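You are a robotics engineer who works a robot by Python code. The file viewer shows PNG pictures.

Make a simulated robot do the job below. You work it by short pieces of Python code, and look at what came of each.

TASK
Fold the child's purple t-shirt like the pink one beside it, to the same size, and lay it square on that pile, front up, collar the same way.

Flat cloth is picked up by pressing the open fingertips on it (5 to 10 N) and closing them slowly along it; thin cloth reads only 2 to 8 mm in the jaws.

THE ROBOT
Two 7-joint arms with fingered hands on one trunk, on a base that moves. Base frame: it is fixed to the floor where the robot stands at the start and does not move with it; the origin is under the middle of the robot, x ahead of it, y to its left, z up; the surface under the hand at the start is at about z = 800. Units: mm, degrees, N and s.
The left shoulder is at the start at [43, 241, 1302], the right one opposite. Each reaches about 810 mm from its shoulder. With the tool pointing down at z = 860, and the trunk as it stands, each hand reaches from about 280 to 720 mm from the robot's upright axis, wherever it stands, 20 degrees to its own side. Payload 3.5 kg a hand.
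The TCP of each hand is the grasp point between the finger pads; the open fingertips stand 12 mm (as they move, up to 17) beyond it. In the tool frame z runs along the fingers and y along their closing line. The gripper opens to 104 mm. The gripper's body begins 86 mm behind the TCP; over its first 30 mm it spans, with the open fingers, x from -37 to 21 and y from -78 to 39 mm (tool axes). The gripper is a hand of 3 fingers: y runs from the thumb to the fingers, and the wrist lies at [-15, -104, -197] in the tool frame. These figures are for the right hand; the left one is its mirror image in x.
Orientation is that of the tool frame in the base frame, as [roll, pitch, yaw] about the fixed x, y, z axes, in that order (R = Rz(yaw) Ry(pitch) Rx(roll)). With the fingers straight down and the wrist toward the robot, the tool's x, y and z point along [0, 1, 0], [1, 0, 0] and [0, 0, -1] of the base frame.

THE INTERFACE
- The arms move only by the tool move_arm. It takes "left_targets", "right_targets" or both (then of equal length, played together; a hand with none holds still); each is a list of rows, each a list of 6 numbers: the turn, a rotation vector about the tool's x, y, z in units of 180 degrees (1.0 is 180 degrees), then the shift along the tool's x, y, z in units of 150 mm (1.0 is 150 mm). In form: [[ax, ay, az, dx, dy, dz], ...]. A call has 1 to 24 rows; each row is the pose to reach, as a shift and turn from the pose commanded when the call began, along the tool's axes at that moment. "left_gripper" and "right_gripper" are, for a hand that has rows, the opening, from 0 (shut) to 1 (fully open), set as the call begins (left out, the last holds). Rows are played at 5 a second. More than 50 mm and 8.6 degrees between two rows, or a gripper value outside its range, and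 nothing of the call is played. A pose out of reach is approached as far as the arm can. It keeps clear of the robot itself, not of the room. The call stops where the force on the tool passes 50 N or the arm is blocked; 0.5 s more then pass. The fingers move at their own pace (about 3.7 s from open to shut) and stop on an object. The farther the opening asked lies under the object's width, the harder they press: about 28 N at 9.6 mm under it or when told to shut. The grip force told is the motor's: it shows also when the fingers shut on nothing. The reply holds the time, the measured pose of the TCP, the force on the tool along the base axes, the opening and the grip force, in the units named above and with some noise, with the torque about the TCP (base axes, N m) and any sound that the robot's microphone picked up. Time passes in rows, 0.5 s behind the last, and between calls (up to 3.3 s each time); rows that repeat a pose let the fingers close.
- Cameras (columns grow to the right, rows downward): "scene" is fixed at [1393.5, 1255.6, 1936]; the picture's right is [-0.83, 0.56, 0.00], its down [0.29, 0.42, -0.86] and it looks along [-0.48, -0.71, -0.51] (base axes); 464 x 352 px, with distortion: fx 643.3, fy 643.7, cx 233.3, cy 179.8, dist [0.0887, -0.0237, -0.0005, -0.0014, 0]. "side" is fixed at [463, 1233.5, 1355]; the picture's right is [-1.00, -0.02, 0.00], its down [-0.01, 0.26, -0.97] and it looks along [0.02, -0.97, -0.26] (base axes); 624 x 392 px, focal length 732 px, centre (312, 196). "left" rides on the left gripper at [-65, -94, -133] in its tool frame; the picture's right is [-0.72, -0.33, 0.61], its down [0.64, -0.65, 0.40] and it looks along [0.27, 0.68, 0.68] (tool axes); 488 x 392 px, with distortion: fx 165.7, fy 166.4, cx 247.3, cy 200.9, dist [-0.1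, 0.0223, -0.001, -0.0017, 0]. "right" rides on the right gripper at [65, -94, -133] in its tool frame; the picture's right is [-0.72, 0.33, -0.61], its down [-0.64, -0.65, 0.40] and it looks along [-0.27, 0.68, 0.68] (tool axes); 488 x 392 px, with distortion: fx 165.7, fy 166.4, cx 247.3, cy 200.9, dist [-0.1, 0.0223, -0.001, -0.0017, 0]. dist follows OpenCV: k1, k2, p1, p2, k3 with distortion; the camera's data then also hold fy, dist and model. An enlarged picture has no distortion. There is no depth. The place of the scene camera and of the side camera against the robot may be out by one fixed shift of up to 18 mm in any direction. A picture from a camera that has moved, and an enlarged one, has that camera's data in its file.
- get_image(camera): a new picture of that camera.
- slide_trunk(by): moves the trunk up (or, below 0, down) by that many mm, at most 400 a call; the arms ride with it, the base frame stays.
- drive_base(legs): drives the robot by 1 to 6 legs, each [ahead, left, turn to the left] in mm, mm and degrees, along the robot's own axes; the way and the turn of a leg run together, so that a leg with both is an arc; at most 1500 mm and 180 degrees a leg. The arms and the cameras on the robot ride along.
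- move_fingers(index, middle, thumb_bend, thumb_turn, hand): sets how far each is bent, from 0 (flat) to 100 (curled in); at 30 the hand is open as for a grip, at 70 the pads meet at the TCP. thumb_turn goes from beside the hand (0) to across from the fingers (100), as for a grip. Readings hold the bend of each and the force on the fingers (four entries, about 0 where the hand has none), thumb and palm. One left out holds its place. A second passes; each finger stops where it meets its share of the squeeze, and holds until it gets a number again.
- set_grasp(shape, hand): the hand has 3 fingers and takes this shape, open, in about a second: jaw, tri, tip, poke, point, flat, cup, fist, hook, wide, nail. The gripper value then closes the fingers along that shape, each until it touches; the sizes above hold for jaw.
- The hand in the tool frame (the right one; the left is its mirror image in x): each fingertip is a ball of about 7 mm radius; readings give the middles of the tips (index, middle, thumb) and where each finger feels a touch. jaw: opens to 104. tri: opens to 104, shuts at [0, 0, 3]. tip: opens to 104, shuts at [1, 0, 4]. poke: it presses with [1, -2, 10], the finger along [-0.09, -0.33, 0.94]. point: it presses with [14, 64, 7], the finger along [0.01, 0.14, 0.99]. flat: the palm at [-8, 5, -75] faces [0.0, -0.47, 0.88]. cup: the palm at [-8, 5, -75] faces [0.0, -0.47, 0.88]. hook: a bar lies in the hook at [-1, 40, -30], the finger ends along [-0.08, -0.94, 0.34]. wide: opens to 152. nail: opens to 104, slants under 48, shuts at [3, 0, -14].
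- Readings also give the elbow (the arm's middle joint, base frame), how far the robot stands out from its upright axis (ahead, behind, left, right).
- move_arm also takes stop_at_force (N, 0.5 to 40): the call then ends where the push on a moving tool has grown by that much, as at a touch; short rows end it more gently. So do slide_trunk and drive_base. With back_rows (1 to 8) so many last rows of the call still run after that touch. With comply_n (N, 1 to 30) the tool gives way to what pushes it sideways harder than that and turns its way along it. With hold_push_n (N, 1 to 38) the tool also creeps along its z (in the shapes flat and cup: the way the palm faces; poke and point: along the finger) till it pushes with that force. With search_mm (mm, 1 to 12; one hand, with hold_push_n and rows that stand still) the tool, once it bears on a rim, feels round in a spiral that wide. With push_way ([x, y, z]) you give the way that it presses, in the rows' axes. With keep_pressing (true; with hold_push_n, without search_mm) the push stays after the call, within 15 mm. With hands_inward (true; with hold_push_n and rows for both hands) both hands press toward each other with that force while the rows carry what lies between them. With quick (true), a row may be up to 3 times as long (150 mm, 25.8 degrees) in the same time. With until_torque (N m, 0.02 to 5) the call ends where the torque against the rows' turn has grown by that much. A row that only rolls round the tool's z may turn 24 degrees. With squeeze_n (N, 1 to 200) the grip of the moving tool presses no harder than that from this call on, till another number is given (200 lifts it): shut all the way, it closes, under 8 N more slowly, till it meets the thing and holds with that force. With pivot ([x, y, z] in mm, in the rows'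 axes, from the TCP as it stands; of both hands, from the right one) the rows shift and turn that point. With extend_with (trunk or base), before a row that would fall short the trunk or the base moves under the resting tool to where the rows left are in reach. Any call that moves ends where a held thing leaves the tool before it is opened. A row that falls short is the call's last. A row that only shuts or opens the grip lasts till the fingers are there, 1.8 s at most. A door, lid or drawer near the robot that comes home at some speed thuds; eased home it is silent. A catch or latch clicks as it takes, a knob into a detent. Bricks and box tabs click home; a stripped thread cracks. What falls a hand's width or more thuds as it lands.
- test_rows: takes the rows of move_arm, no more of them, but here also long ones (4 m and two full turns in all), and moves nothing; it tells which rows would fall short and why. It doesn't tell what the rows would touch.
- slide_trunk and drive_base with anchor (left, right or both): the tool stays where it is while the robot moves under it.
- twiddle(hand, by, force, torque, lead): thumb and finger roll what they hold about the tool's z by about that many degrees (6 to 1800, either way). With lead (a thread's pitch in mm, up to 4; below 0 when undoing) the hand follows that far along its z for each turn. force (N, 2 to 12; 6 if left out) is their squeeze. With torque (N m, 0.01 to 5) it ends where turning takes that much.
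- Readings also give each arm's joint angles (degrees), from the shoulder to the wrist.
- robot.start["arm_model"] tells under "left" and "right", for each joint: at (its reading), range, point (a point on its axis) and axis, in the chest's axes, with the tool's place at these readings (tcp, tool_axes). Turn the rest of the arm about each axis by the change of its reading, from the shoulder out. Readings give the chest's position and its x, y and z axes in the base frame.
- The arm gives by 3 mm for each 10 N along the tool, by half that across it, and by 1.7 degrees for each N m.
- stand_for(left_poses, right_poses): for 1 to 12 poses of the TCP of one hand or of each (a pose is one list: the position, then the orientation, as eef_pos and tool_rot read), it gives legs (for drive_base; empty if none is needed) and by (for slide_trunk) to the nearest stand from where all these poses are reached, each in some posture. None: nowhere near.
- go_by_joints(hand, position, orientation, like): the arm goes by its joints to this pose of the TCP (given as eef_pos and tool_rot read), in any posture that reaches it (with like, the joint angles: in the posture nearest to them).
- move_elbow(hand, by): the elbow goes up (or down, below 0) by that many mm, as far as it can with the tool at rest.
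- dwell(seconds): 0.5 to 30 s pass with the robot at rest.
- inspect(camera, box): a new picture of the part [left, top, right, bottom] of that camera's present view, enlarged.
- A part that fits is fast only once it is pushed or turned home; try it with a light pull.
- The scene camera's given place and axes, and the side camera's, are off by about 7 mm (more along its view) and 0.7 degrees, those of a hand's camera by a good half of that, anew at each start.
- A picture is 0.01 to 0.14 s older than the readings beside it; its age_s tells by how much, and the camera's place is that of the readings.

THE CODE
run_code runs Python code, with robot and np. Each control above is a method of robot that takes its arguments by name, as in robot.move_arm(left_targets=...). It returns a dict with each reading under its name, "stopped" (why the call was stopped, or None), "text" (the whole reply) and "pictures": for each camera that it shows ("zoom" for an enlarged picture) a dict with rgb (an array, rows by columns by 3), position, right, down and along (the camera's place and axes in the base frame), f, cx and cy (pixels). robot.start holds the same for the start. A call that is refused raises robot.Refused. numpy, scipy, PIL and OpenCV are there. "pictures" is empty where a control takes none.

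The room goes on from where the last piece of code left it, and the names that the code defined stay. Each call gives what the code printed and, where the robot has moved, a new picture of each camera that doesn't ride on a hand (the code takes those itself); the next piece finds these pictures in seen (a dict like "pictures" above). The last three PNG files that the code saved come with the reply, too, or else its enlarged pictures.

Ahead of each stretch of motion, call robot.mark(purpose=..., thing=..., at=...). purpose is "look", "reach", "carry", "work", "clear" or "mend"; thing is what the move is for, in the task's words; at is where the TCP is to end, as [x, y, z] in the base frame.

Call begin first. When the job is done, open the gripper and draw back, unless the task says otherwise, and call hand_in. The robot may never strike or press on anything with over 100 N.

Request:
begin()

```text
The code runs in /workdir/runs/start0.
time: 0.0
left_eef_pos: [402.2, 77.2, 1048.3]
left_tool_rot: [180.0, 0.0, 89.9]
left_force: [0.0, 0.0, 0.0]
left_moment: [0.0, 0.0, 0.0]
left_grip_width: 103.6
left_grip_force: 0.0
left_shape: jaw
left_bend: [30.0, 30.0, 30.0, 97.0]
left_finger forces: [0.0, 0.1, 0.0, 0.0, 0.1, 0.1]
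left_fingertips: [[-5.6, 58.1, 2.9], [10.6, 58.6, 3.5], [-0.3, -58.0, 2.1]]
left_joint angles: [22.0, -5.2, -31.1, 129.4, -15.2, -115.0, 22.0]
left_elbow: [160.0, 199.0, 1026.0]
right_eef_pos: [483.0, -306.0, 1043.1]
right_tool_rot: [-180.0, 0.0, 90.0]
right_force: [0.0, 0.0, 0.0]
right_moment: [0.0, 0.0, 0.0]
right_grip_width: 103.6
right_grip_force: 0.1
right_shape: jaw
right_bend: [30.0, 30.0, 30.0, 97.0]
right_finger forces: [0.1, 0.1, 0.0, 0.0, 0.0, 0.0]
right_fingertips: [[6.0, 57.7, 3.2], [-11.1, 59.2, 4.3], [0.4, -58.9, 2.0]]
right_joint angles: [25.9, 32.3, -6.0, 117.4, 29.3, -96.0, 19.0]
right_elbow: [166.0, -399.0, 1075.0]
trunk travel left (down, up): [-397.0, 357.0]
robot x, y, heading: [3.1, 3.8, -0.1]
stands out: [560.0, 240.0, 300.0, 470.0]
chest position: [22.6, -0.0, 1303.2]
chest axes: [[0.998, 0.0, -0.0629], [0.0, 1.0, 0.0], [0.0629, 0.0, 0.998]]
at 0 s; pictures: scene, side
```

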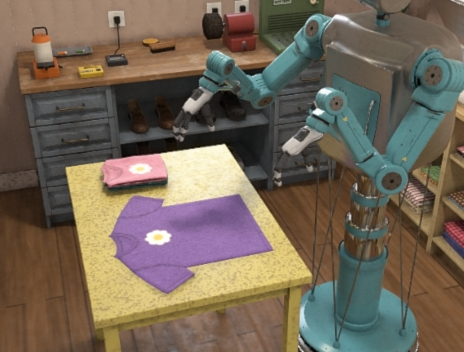

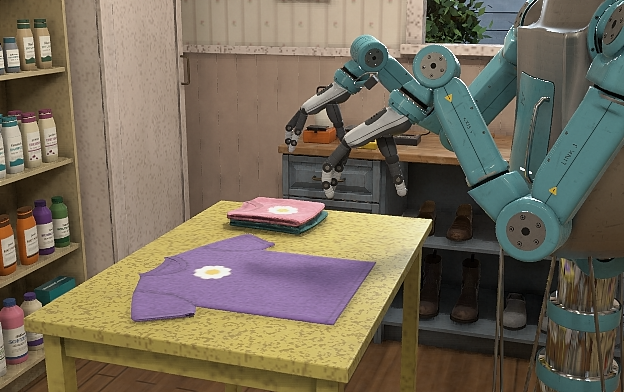

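```python
import numpy as np, cv2
from PIL import Image
print(robot.start.keys())
for k,v in robot.start['pictures'].items():
    print(k,{a:b for a,b in v.items() if a!='rgb'})
print(robot.start['arm_model'])
r=robot.inspect(camera='scene',box=[60,130,310,320]); 
Z1=r['pictures']['zoom']; print({a:b for a,b in Z1.items() if a!='rgb'},Z1['rgb'].shape)
Image.fromarray(Z1['rgb']).save('z1.png')
r=robot.inspect(camera='side',box=[100,170,420,370]); 
Z2=r['pictures']['zoom']; print({a:b for a,b in Z2.items() if a!='rgb'},Z2['rgb'].shape)
Image.fromarray(Z2['rgb']).save('z2.png')
L0=robot.get_image(camera='left')['pictures']['left'];R0=robot.get_image(camera='right')['pictures']['right']
Image.fromarray(np.hstack([L0['rgb'],R0['rgb']])).resize((1952,784),Image.LANCZOS).save('h.png')
print({a:b for a,b in L0.items() if a!='rgb'})
print({a:b for a,b in R0.items() if a!='rgb'})
```

```text
dict_keys(['stopped', 'text', 'time', 'left_eef_pos', 'left_tool_rot', 'left_force', 'left_moment', 'left_grip_width', 'left_grip_force', 'left_shape', 'left_bend', 'left_finger forces', 'left_fingertips', 'left_joint angles', 'left_elbow', 'right_eef_pos', 'right_tool_rot', 'right_force', 'right_moment', 'right_grip_width', 'right_grip_force', 'right_shape', 'right_bend', 'right_finger forces', 'right_fingertips', 'right_joint angles', 'right_elbow', 'trunk travel left (down, up)', 'robot x, y, heading', 'stands out', 'chest position', 'chest axes', 'pictures', 'arm_model'])
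scene {'position': array([1393.5, 1255.6, 1936. ]), 'right': array([-0.8264,  0.5631,  0.    ]), 'down': array([ 0.2862,  0.42  , -0.8612]), 'along': array([-0.485 , -0.7117, -0.5082]), 'f': 643.3, 'cx': 233.3, 'cy': 179.8, 'fy': 643.7, 'dist': array([ 0.0887, -0.0237, -0.0005, -0.0014,  0.    ]), 'model': 'radial', 'age_s': 0.117}
right {'position': array([ 388.6, -241.3, 1175.4]), 'right': array([ 0.3271, -0.7189,  0.6133]), 'down': array([-0.6527, -0.6413, -0.4035]), 'along': array([ 0.6834, -0.2682, -0.6789]), 'f': 165.7, 'cx': 247.3, 'cy': 200.9, 'fy': 166.4, 'dist': array([-0.1   ,  0.0223, -0.001 , -0.0017,  0.    ]), 'model': 'radial', 'age_s': 0.121}
left {'position': array([ 307.8,   12.1, 1181.1]), 'right': array([-0.3274, -0.7192, -0.6129]), 'down': array([-0.6527,  0.6411, -0.4038]), 'along': array([ 0.6833,  0.2677, -0.6792]), 'f': 165.7, 'cx': 247.3, 'cy': 200.9, 'fy': 166.4, 'dist': array([-0.1   ,  0.0223, -0.001 , -0.0017,  0.    ]), 'model': 'radial', 'age_s': 0.112}
side {'position': array([ 463. , 1233.5, 1355. ]), 'right': array([-0.9997, -0.0245,  0.    ]), 'down': array([-0.0063,  0.2578, -0.9662]), 'along': array([ 0.0237, -0.9659, -0.2579]), 'f': 731.5, 'cx': 312.0, 'cy': 196.0, 'age_s': 0.129}
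{'left': {'at': [22.02, -5.18, -31.1, 129.42, -15.16, -115.01, 22.01], 'range': [[-66.0, 170.0], [-23.0, 147.0], [-147.0, 147.0], [2.0, 144.0], [-164.0, 164.0], [-115.0, 115.0], [-172.0, 172.0]], 'point': [[20.0, 173.5, 0.0], [20.0, 240.5, 0.0], [53.8, 232.4, -83.5], [154.9, 198.5, -268.0], [209.7, 156.8, -204.5], [278.3, 92.5, -40.3], [314.1, 92.4, -82.0]], 'axis': [[0.0, -1.0, 0.0], [0.927, 0.0, 0.375], [-0.3735, 0.0902, 0.9232], [-0.5078, -0.8528, -0.1221], [-0.3625, 0.3401, -0.8677], [-0.2858, -0.9268, -0.2438], [-0.6506, 0.0008, 0.7594]], 'slides': [False, False, False, False, False, False, False], 'tcp': [394.9, 77.2, -230.6], 'tool_axes': [[0.0013, 1.0, 0.0], [0.998, -0.0013, 0.0626], [0.0626, -0.0001, -0.998]]}, 'right': {'at': [25.89, 32.29, -6.02, 117.4, 29.35, -95.97, 19.04], 'range': [[-66.0, 170.0], [-23.0, 147.0], [-147.0, 147.0], [2.0, 144.0], [-164.0, 164.0], [-115.0, 115.0], [-172.0, 172.0]], 'point': [[20.0, -173.5, 0.0], [20.0, -240.5, 0.0], [53.4, -288.9, -68.8], [157.7, -399.1, -218.3], [236.9, -382.6, -171.1], [359.2, -321.2, -40.4], [395.0, -321.2, -82.1]], 'axis': [[0.0, -1.0, 0.0], [-0.8996, 0.0, -0.4366], [0.3691, -0.5342, -0.7605], [-0.1376, -0.8407, 0.5237], [0.6461, 0.3246, 0.6908], [0.248, -0.9452, 0.2122], [0.6507, 0.0003, -0.7593]], 'slides': [False, False, False, False, False, False, False], 'tcp': [475.8, -306.0, -230.7], 'tool_axes': [[-0.0003, 1.0, 0.0001], [0.998, 0.0003, 0.0627], [0.0627, 0.0001, -0.998]]}}
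{'position': array([1393.5, 1255.6, 1936. ]), 'right': array([-0.8264,  0.5631,  0.    ]), 'down': array([ 0.2862,  0.42  , -0.8612]), 'along': array([-0.485 , -0.7117, -0.5082]), 'f': 1200.6, 'cx': 320.9, 'cy': 93.3, 'age_s': 0.117} (354, 464, 3)
{'position': array([ 463. , 1233.5, 1355. ]), 'right': array([-0.9997, -0.0245,  0.    ]), 'down': array([-0.0063,  0.2578, -0.9662]), 'along': array([ 0.0237, -0.9659, -0.2579]), 'f': 1426.4, 'cx': 413.4, 'cy': 51.7, 'age_s': 0.129} (392, 624, 3)
{'position': array([ 307.8,   12.1, 1181.1]), 'right': array([-0.3274, -0.7192, -0.6129]), 'down': array([-0.6527,  0.6411, -0.4038]), 'along': array([ 0.6833,  0.2677, -0.6792]), 'f': 165.7, 'cx': 247.3, 'cy': 200.9, 'fy': 166.4, 'dist': array([-0.1   ,  0.0223, -0.001 , -0.0017,  0.    ]), 'model': 'radial', 'age_s': 0.112}
{'position': array([ 388.6, -241.3, 1175.4]), 'right': array([ 0.3271, -0.7189,  0.6133]), 'down': array([-0.6527, -0.6413, -0.4035]), 'along': array([ 0.6834, -0.2682, -0.6789]), 'f': 165.7, 'cx': 247.3, 'cy': 200.9, 'fy': 166.4, 'dist': array([-0.1   ,  0.0223, -0.001 , -0.0017,  0.    ]), 'model': 'radial', 'age_s': 0.121}
at 0 s; pictures: z1.png, z2.png, h.png
```

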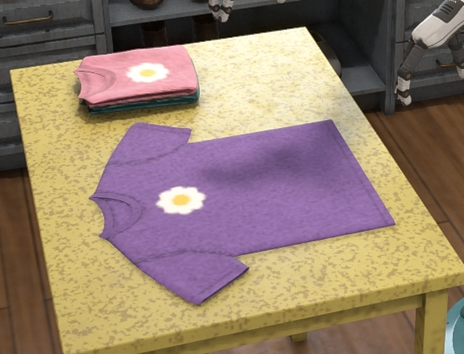

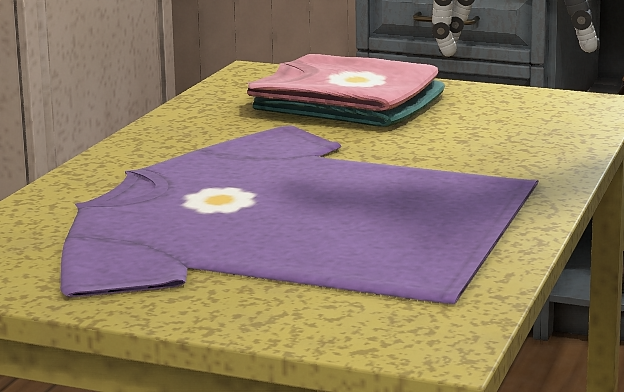

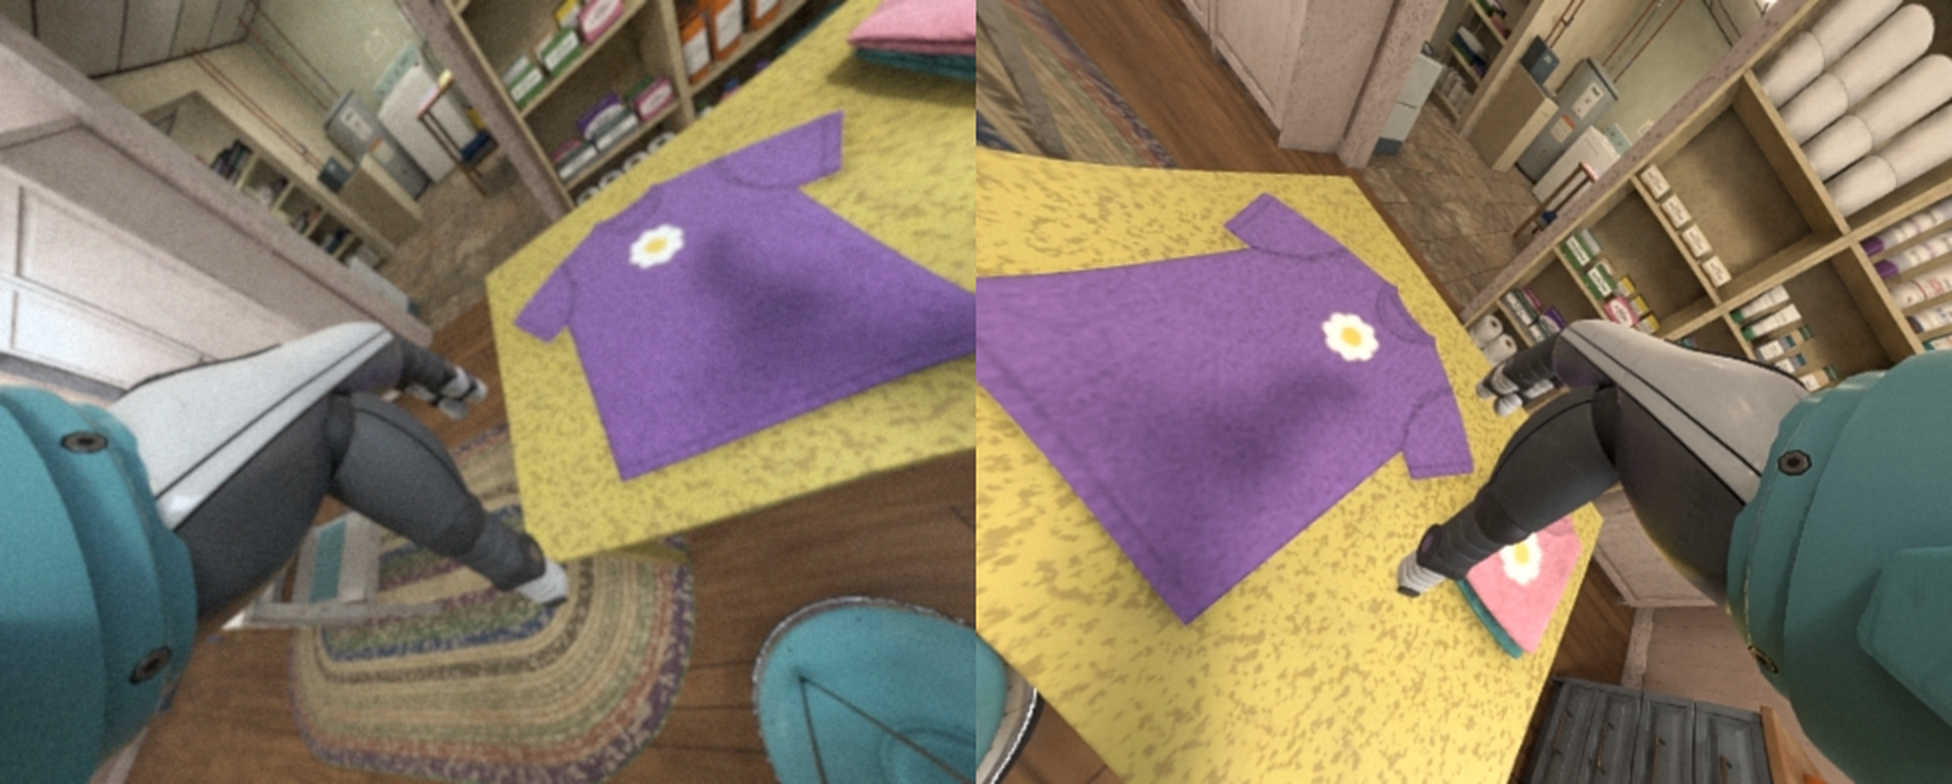

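```python
def proj(c,P):
    P=np.asarray(P,float); d=P-c['position']
    z=d@c['along']; x=d@c['right']/z; y=d@c['down']/z
    if 'dist' in c:
        k1,k2,p1,p2,k3=c['dist']; r2=x*x+y*y; q=1+k1*r2+k2*r2**2+k3*r2**3
        x,y=x*q+2*p1*x*y+p2*(r2+2*x*x), y*q+p1*(r2+2*y*y)+2*p2*x*y
    u=c['f']*x+c['cx']; v=c.get('fy',c['f'])*y+c['cy']
    u=np.where(z>1,u,-1e4)
    return np.stack([u,v],-1)
def ray(c,uv):
    uv=np.asarray(uv,float).reshape(-1,1,2)
    K=np.array([[c['f'],0,c['cx']],[0,c.get('fy',c['f']),c['cy']],[0,0,1]])
    n=cv2.undistortPointsIter(uv,K,np.array(c.get('dist',np.zeros(5))),None,None,(3,100,1e-9)).reshape(-1,2)
    d=n[:,:1]*c['right']+n[:,1:]*c['down']+c['along']
    return d/np.linalg.norm(d,axis=1,keepdims=True)
def onz(c,uv,z):
    d=ray(c,uv); t=(z-c['position'][2])/d[:,2]
    return c['position']+d*t[:,None]
def ortho(c,z,xr=(250,1000),yr=(-650,500),s=1.0,grid=50):
    xs=np.arange(xr[1],xr[0],-1/s); ys=np.arange(yr[1],yr[0],-1/s)
    X,Y=np.meshgrid(xs,ys,indexing='ij')
    uv=proj(c,np.stack([X,Y,np.full_like(X,z)],-1)).astype(np.float32)
    im=cv2.remap(c['rgb'],uv[...,0],uv[...,1],cv2.INTER_CUBIC)
    if grid:
        ov=im.copy()
        for x in range(int(np.ceil(xr[0]/grid))*grid,int(xr[1])+1,grid):
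            r=int(round((xr[1]-x)*s)); cv2.line(ov,(0,r),(im.shape[1],r),(0,0,0),1)
        for y in range(int(np.ceil(yr[0]/grid))*grid,int(yr[1])+1,grid):
            r=int(round((yr[1]-y)*s)); cv2.line(ov,(r,0),(r,im.shape[0]),(0,0,0),1)
        im=cv2.addWeighted(im,0.72,ov,0.28,0)
        for x in range(int(np.ceil(xr[0]/grid))*grid,int(xr[1])+1,grid):
            r=int(round((xr[1]-x)*s)); cv2.putText(im,str(x),(2,r-2),0,0.4,(255,255,255),1,cv2.LINE_AA)
        for y in range(int(np.ceil(yr[0]/grid))*grid,int(yr[1])+1,grid):
            r=int(round((yr[1]-y)*s)); cv2.putText(im,str(y),(r+2,12),0,0.4,(255,255,255),1,cv2.LINE_AA)
    return im
def save(im,n): Image.fromarray(im).save(n)
def zoom(cam,box): return robot.inspect(camera=cam,box=box)['pictures']['zoom']
PZ1=zoom('scene',[95,140,180,204]); PZ2=zoom('side',[220,180,335,250])
save(np.hstack([cv2.resize(PZ1['rgb'],None,fx=2,fy=2,interpolation=cv2.INTER_CUBIC)[:690],cv2.resize(PZ2['rgb'],None,fx=2,fy=2,interpolation=cv2.INTER_CUBIC)[:690]]),'a.png')
save(ortho(Z1,800),'b.png')
save(np.hstack([ortho(L0,800,s=.8),ortho(R0,800,s=.8)]),'c.png')
```

```text
at 0 s; pictures: b.png, c.png
```

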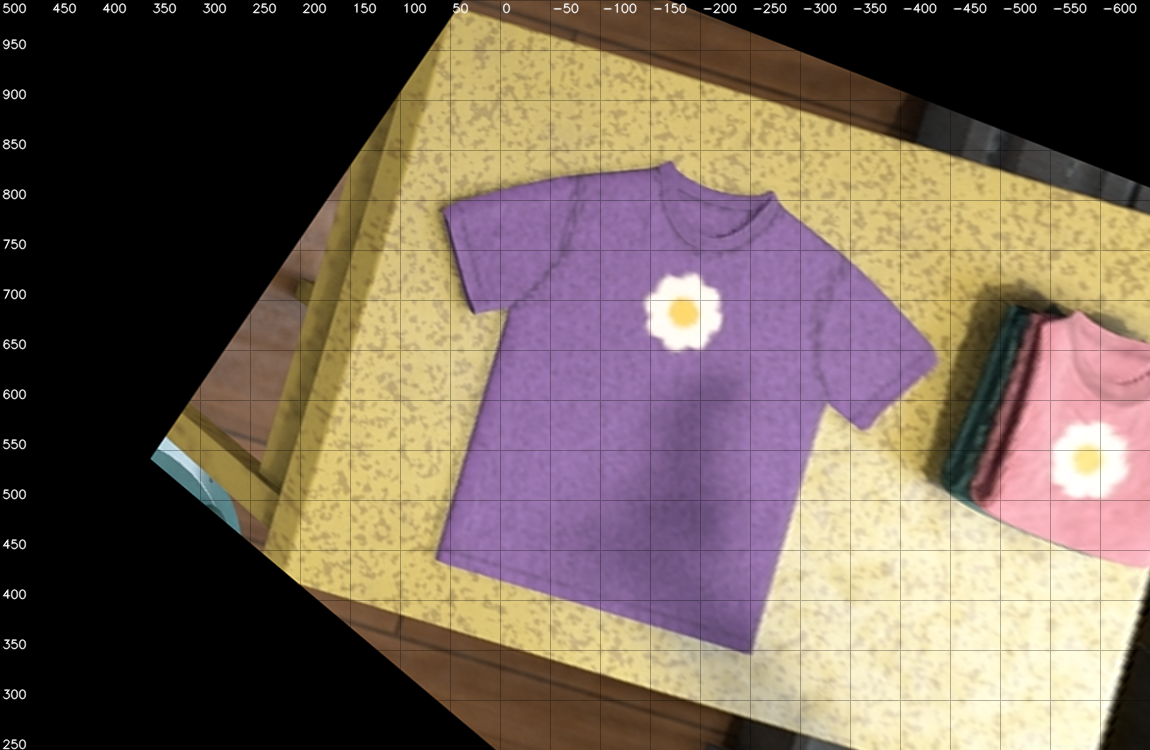

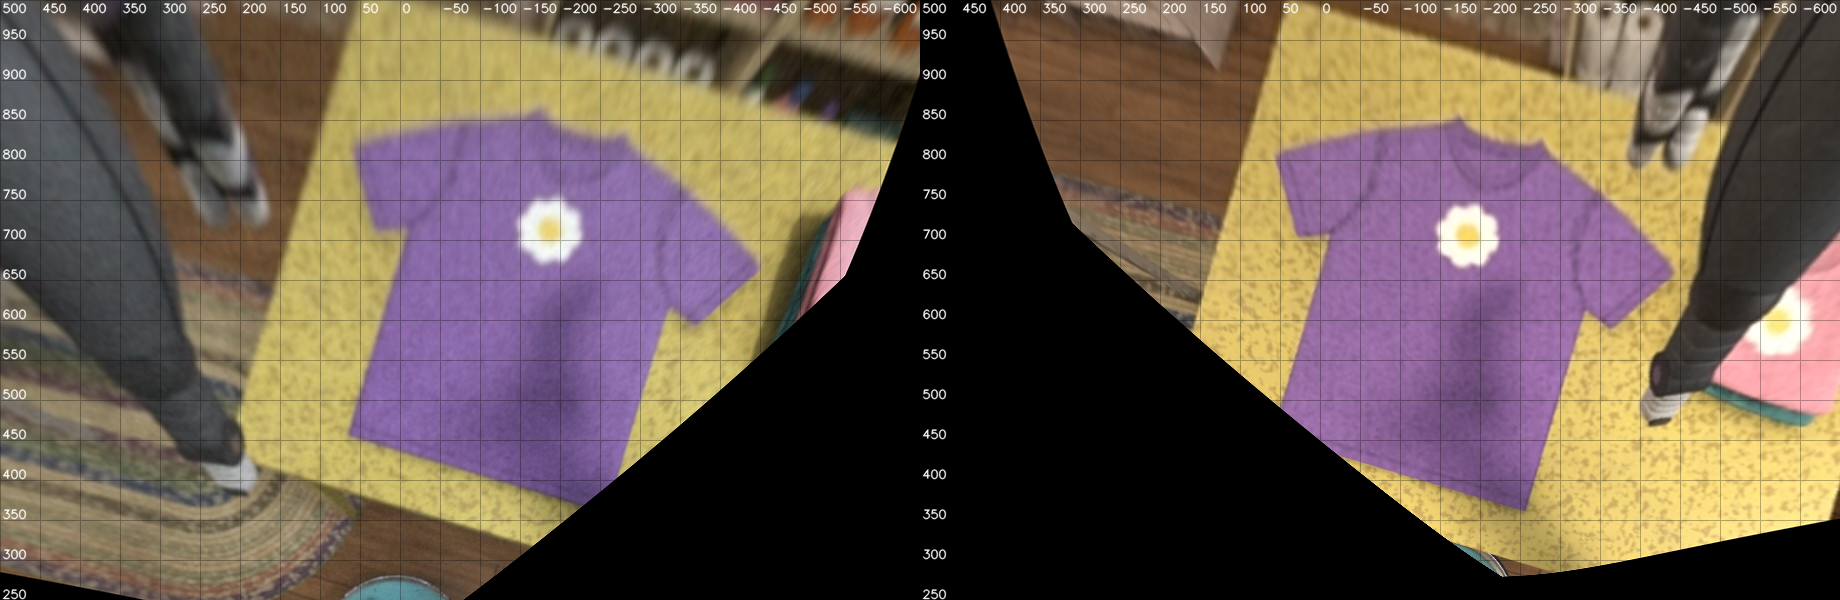

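View /workdir/runs/start0/a.png

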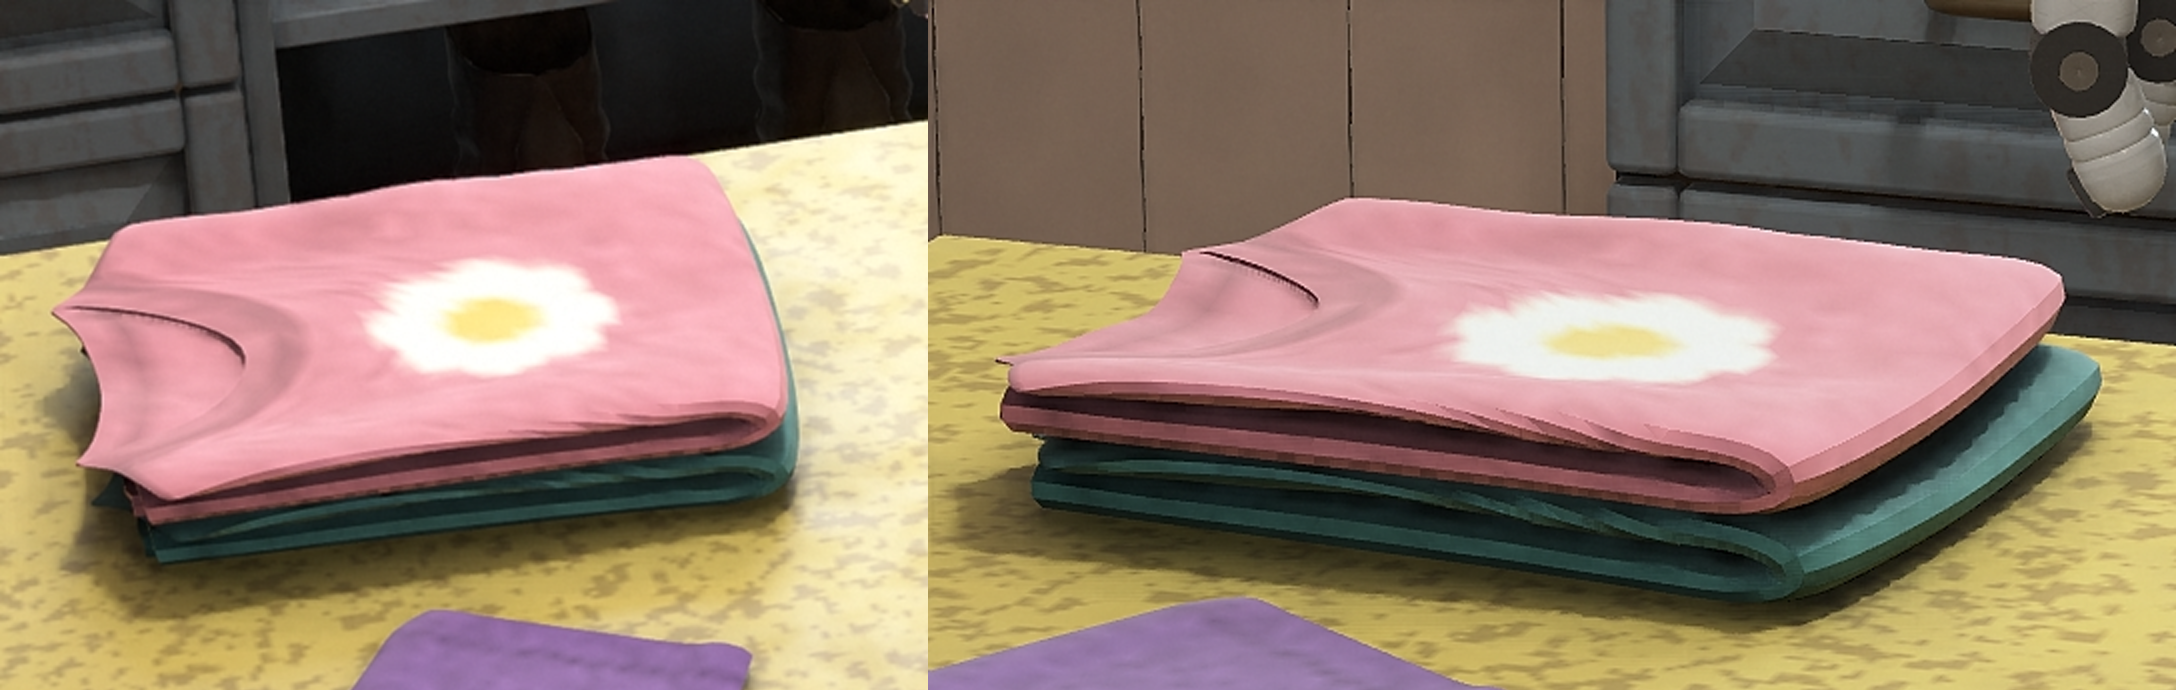

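```python
def up(im,f=2): return cv2.resize(im,None,fx=f,fy=f,interpolation=cv2.INTER_CUBIC)
A=zoom('scene',[100,215,200,300]); B=zoom('side',[125,250,230,330])
C=zoom('side',[280,250,385,330]); D=zoom('scene',[195,185,285,265])
def tile(ims,nc=2,f=2):
    ims=[up(i,f) if f!=1 else i for i in ims]
    h=max(i.shape[0] for i in ims); w=max(i.shape[1] for i in ims)
    nr=(len(ims)+nc-1)//nc; o=np.zeros((h*nr,w*nc,3),np.uint8)
    for k,i in enumerate(ims): o[k//nc*h:k//nc*h+i.shape[0],k%nc*w:k%nc*w+i.shape[1]]=i
    return o
save(tile([A['rgb'],B['rgb'],D['rgb'],C['rgb']],f=1.6),'a.png')
LZ=zoom('left',[240,30,488,260]); RZ=zoom('right',[0,80,270,330])
save(tile([LZ['rgb'],RZ['rgb']]),'b.png')
```

```text
at 0 s; pictures: a.png, b.png
```

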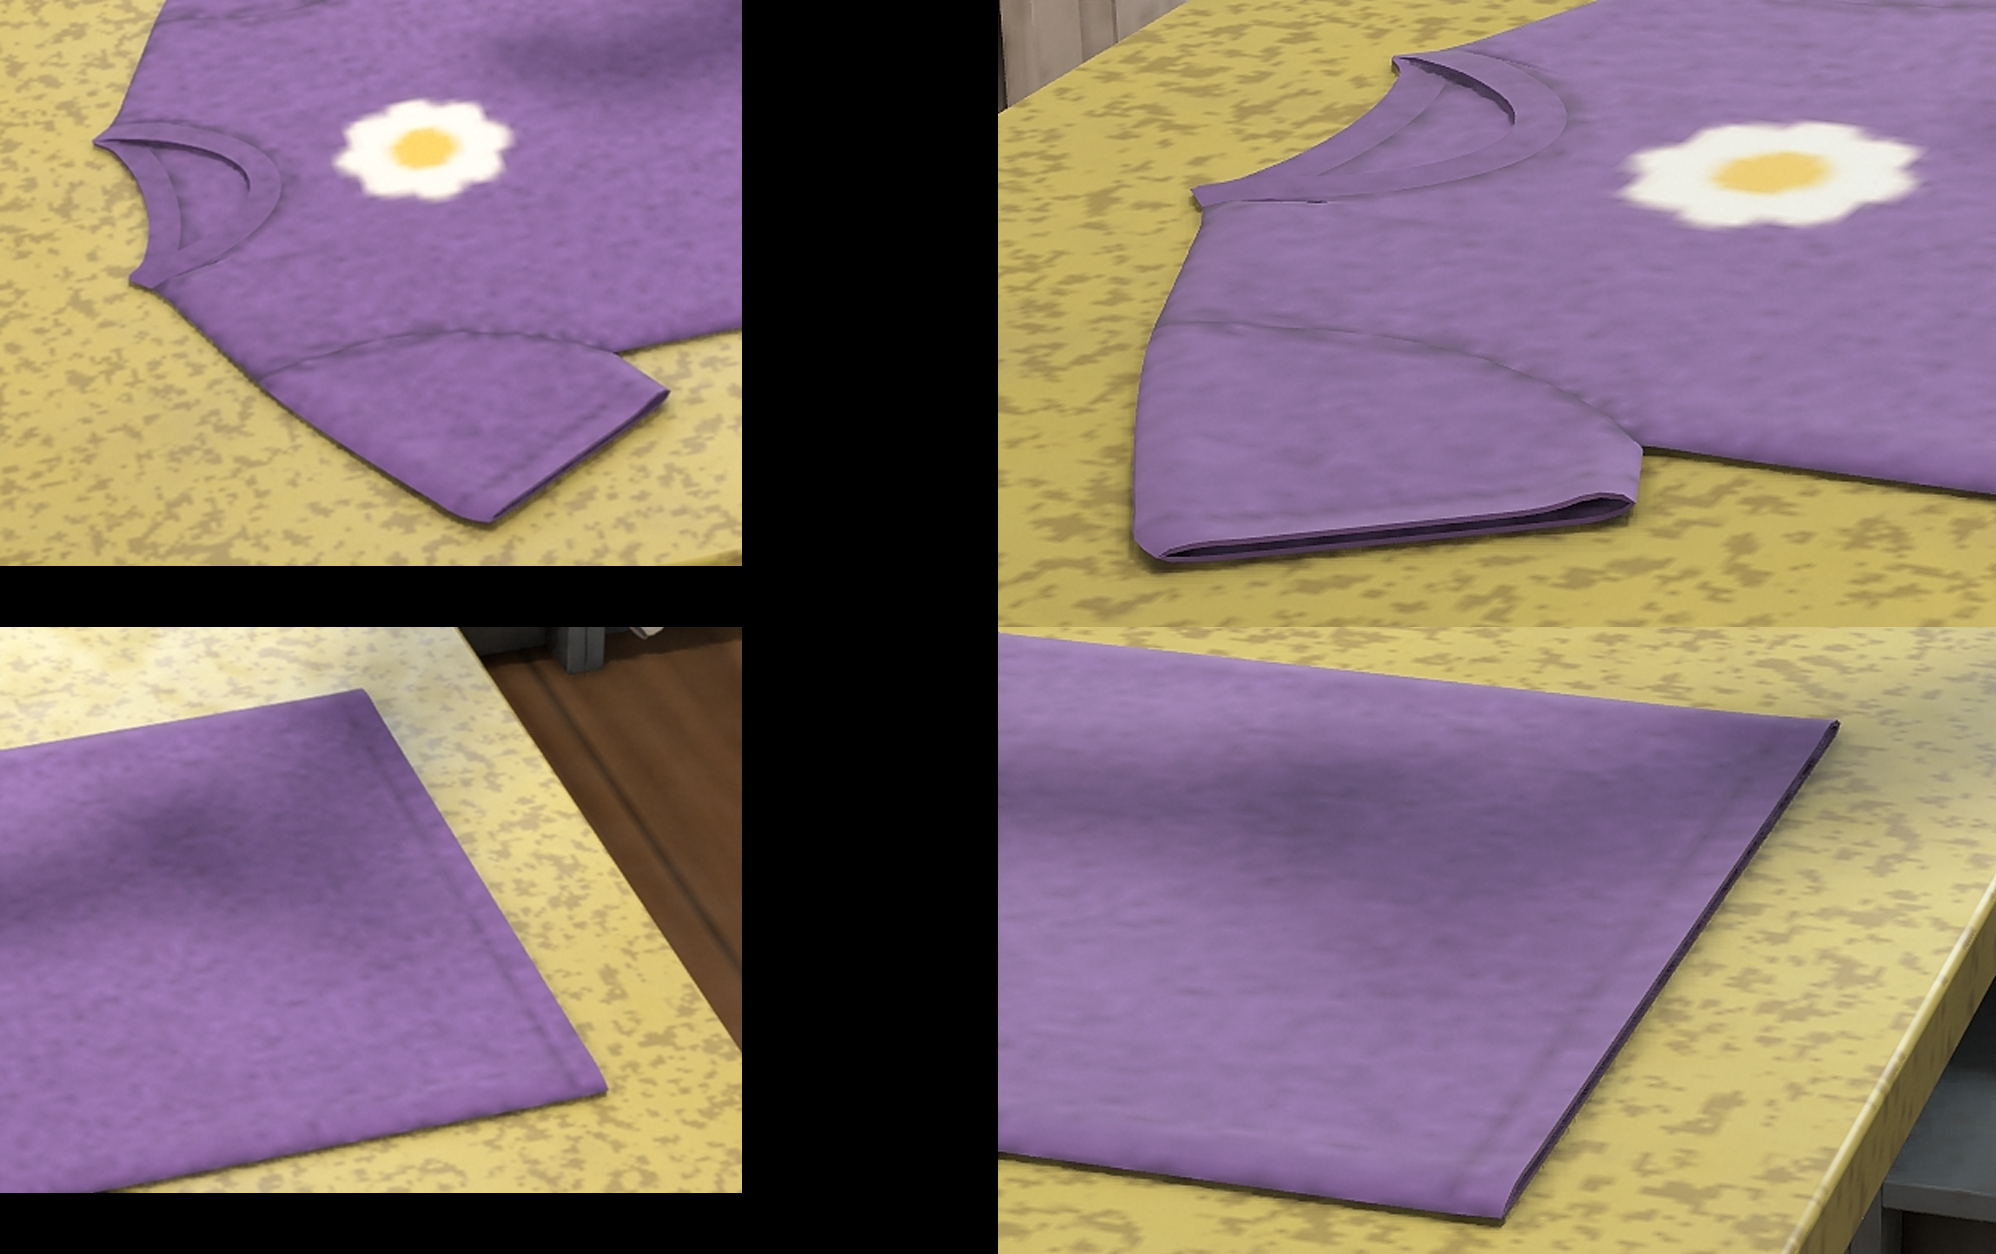

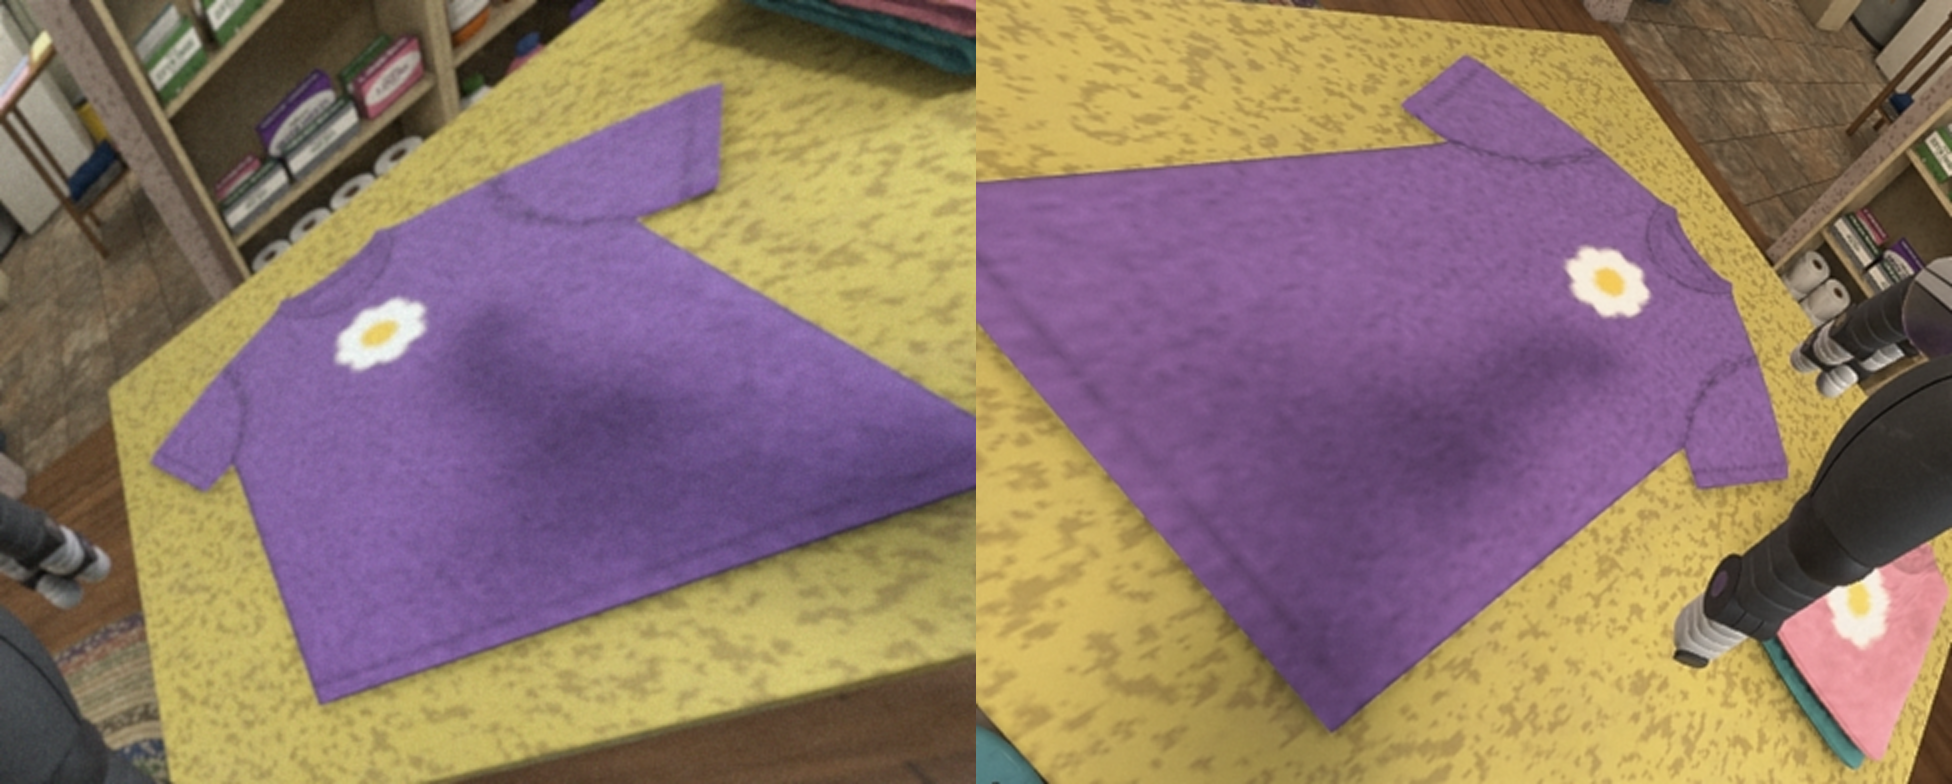

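```python
from scipy.spatial.transform import Rotation as Rot
def mosaic(cam,box,nx,ny,pad=4):
    l,t,r,b=box; out=[]
    for i in range(nx):
        for j in range(ny):
            bx=[l+(r-l)*i/nx-pad,t+(b-t)*j/ny-pad,l+(r-l)*(i+1)/nx+pad,t+(b-t)*(j+1)/ny+pad]
            W,H={'scene':(464,352),'side':(624,392)}.get(cam,(488,392))
            bx=[int(max(0,bx[0])),int(max(0,bx[1])),int(min(W,bx[2])),int(min(H,bx[3]))]
            out.append(zoom(cam,bx))
    return out
def stitch(zs,f=None):
    f=f or np.median([z['f'] for z in zs])
    x0=min(-z['cx']/z['f'] for z in zs); x1=max((z['rgb'].shape[1]-z['cx'])/z['f'] for z in zs)
    y0=min(-z['cy']/z['f'] for z in zs); y1=max((z['rgb'].shape[0]-z['cy'])/z['f'] for z in zs)
    W=int((x1-x0)*f);H=int((y1-y0)*f); cx=-x0*f; cy=-y0*f
    acc=np.zeros((H,W,3),np.float32); ws=np.zeros((H,W,1),np.float32)
    for z in zs:
        s=f/z['f']; M=np.array([[s,0,cx-s*z['cx']+(s-1)*0.5],[0,s,cy-s*z['cy']+(s-1)*0.5]])
        h,w=z['rgb'].shape[:2]
        wt=np.minimum.outer(np.minimum(np.arange(h),np.arange(h)[::-1]),np.minimum(np.arange(w),np.arange(w)[::-1])).astype(np.float32)
        wt=np.clip(wt-1,0,20)
        a=cv2.warpAffine(z['rgb'].astype(np.float32),M,(W,H),flags=cv2.INTER_LINEAR); q=cv2.warpAffine(wt,M,(W,H))[...,None]
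        acc+=a*q; ws+=q
    c={k:zs[0][k] for k in('position','right','down','along')}
    c.update(f=f,cx=cx-0.5,cy=cy-0.5,rgb=(acc/np.maximum(ws,1e-6)).clip(0,255).astype(np.uint8))
    return c
SC0=stitch(mosaic('scene',[60,135,320,335],3,3)); SD0=stitch(mosaic('side',[20,190,440,385],4,3))
LM0=stitch(mosaic('left',[230,0,488,290],2,2),f=420); RM0=stitch(mosaic('right',[0,70,320,392],2,2),f=420)
for c in (SC0,SD0,LM0,RM0): print(c['rgb'].shape,c['f'])
save(tile([ortho(c,800,xr=(150,1050),yr=(-750,300),s=.9) for c in (SC0,SD0,LM0,RM0)],f=1),'a.png')
F1=zoom('side',[270,90,430,210]); F2=zoom('scene',[160,95,330,200])
ims=[]
def pose(r,h): return np.array(r[h+'_eef_pos']),Rot.from_euler('xyz',r[h+'_tool_rot'],degrees=True).as_matrix()
for F in (F1,F2):
    im=up(F['rgb'],2).copy()
    for h in('left','right'):
        p,R=pose(robot.start,h)
        for t in robot.start[h+'_fingertips']:
            uv=proj(F,p+R@np.array(t))*2
            cv2.circle(im,(int(uv[0]),int(uv[1])),3,(255,0,0),-1)
    ims.append(im)
save(tile(ims,f=1),'b.png')
```

```text
(985, 1287, 3) 3061.5
(1090, 2315, 3) 3928.0
(835, 847, 3) 420
(925, 992, 3) 420
at 0 s; pictures: a.png
```

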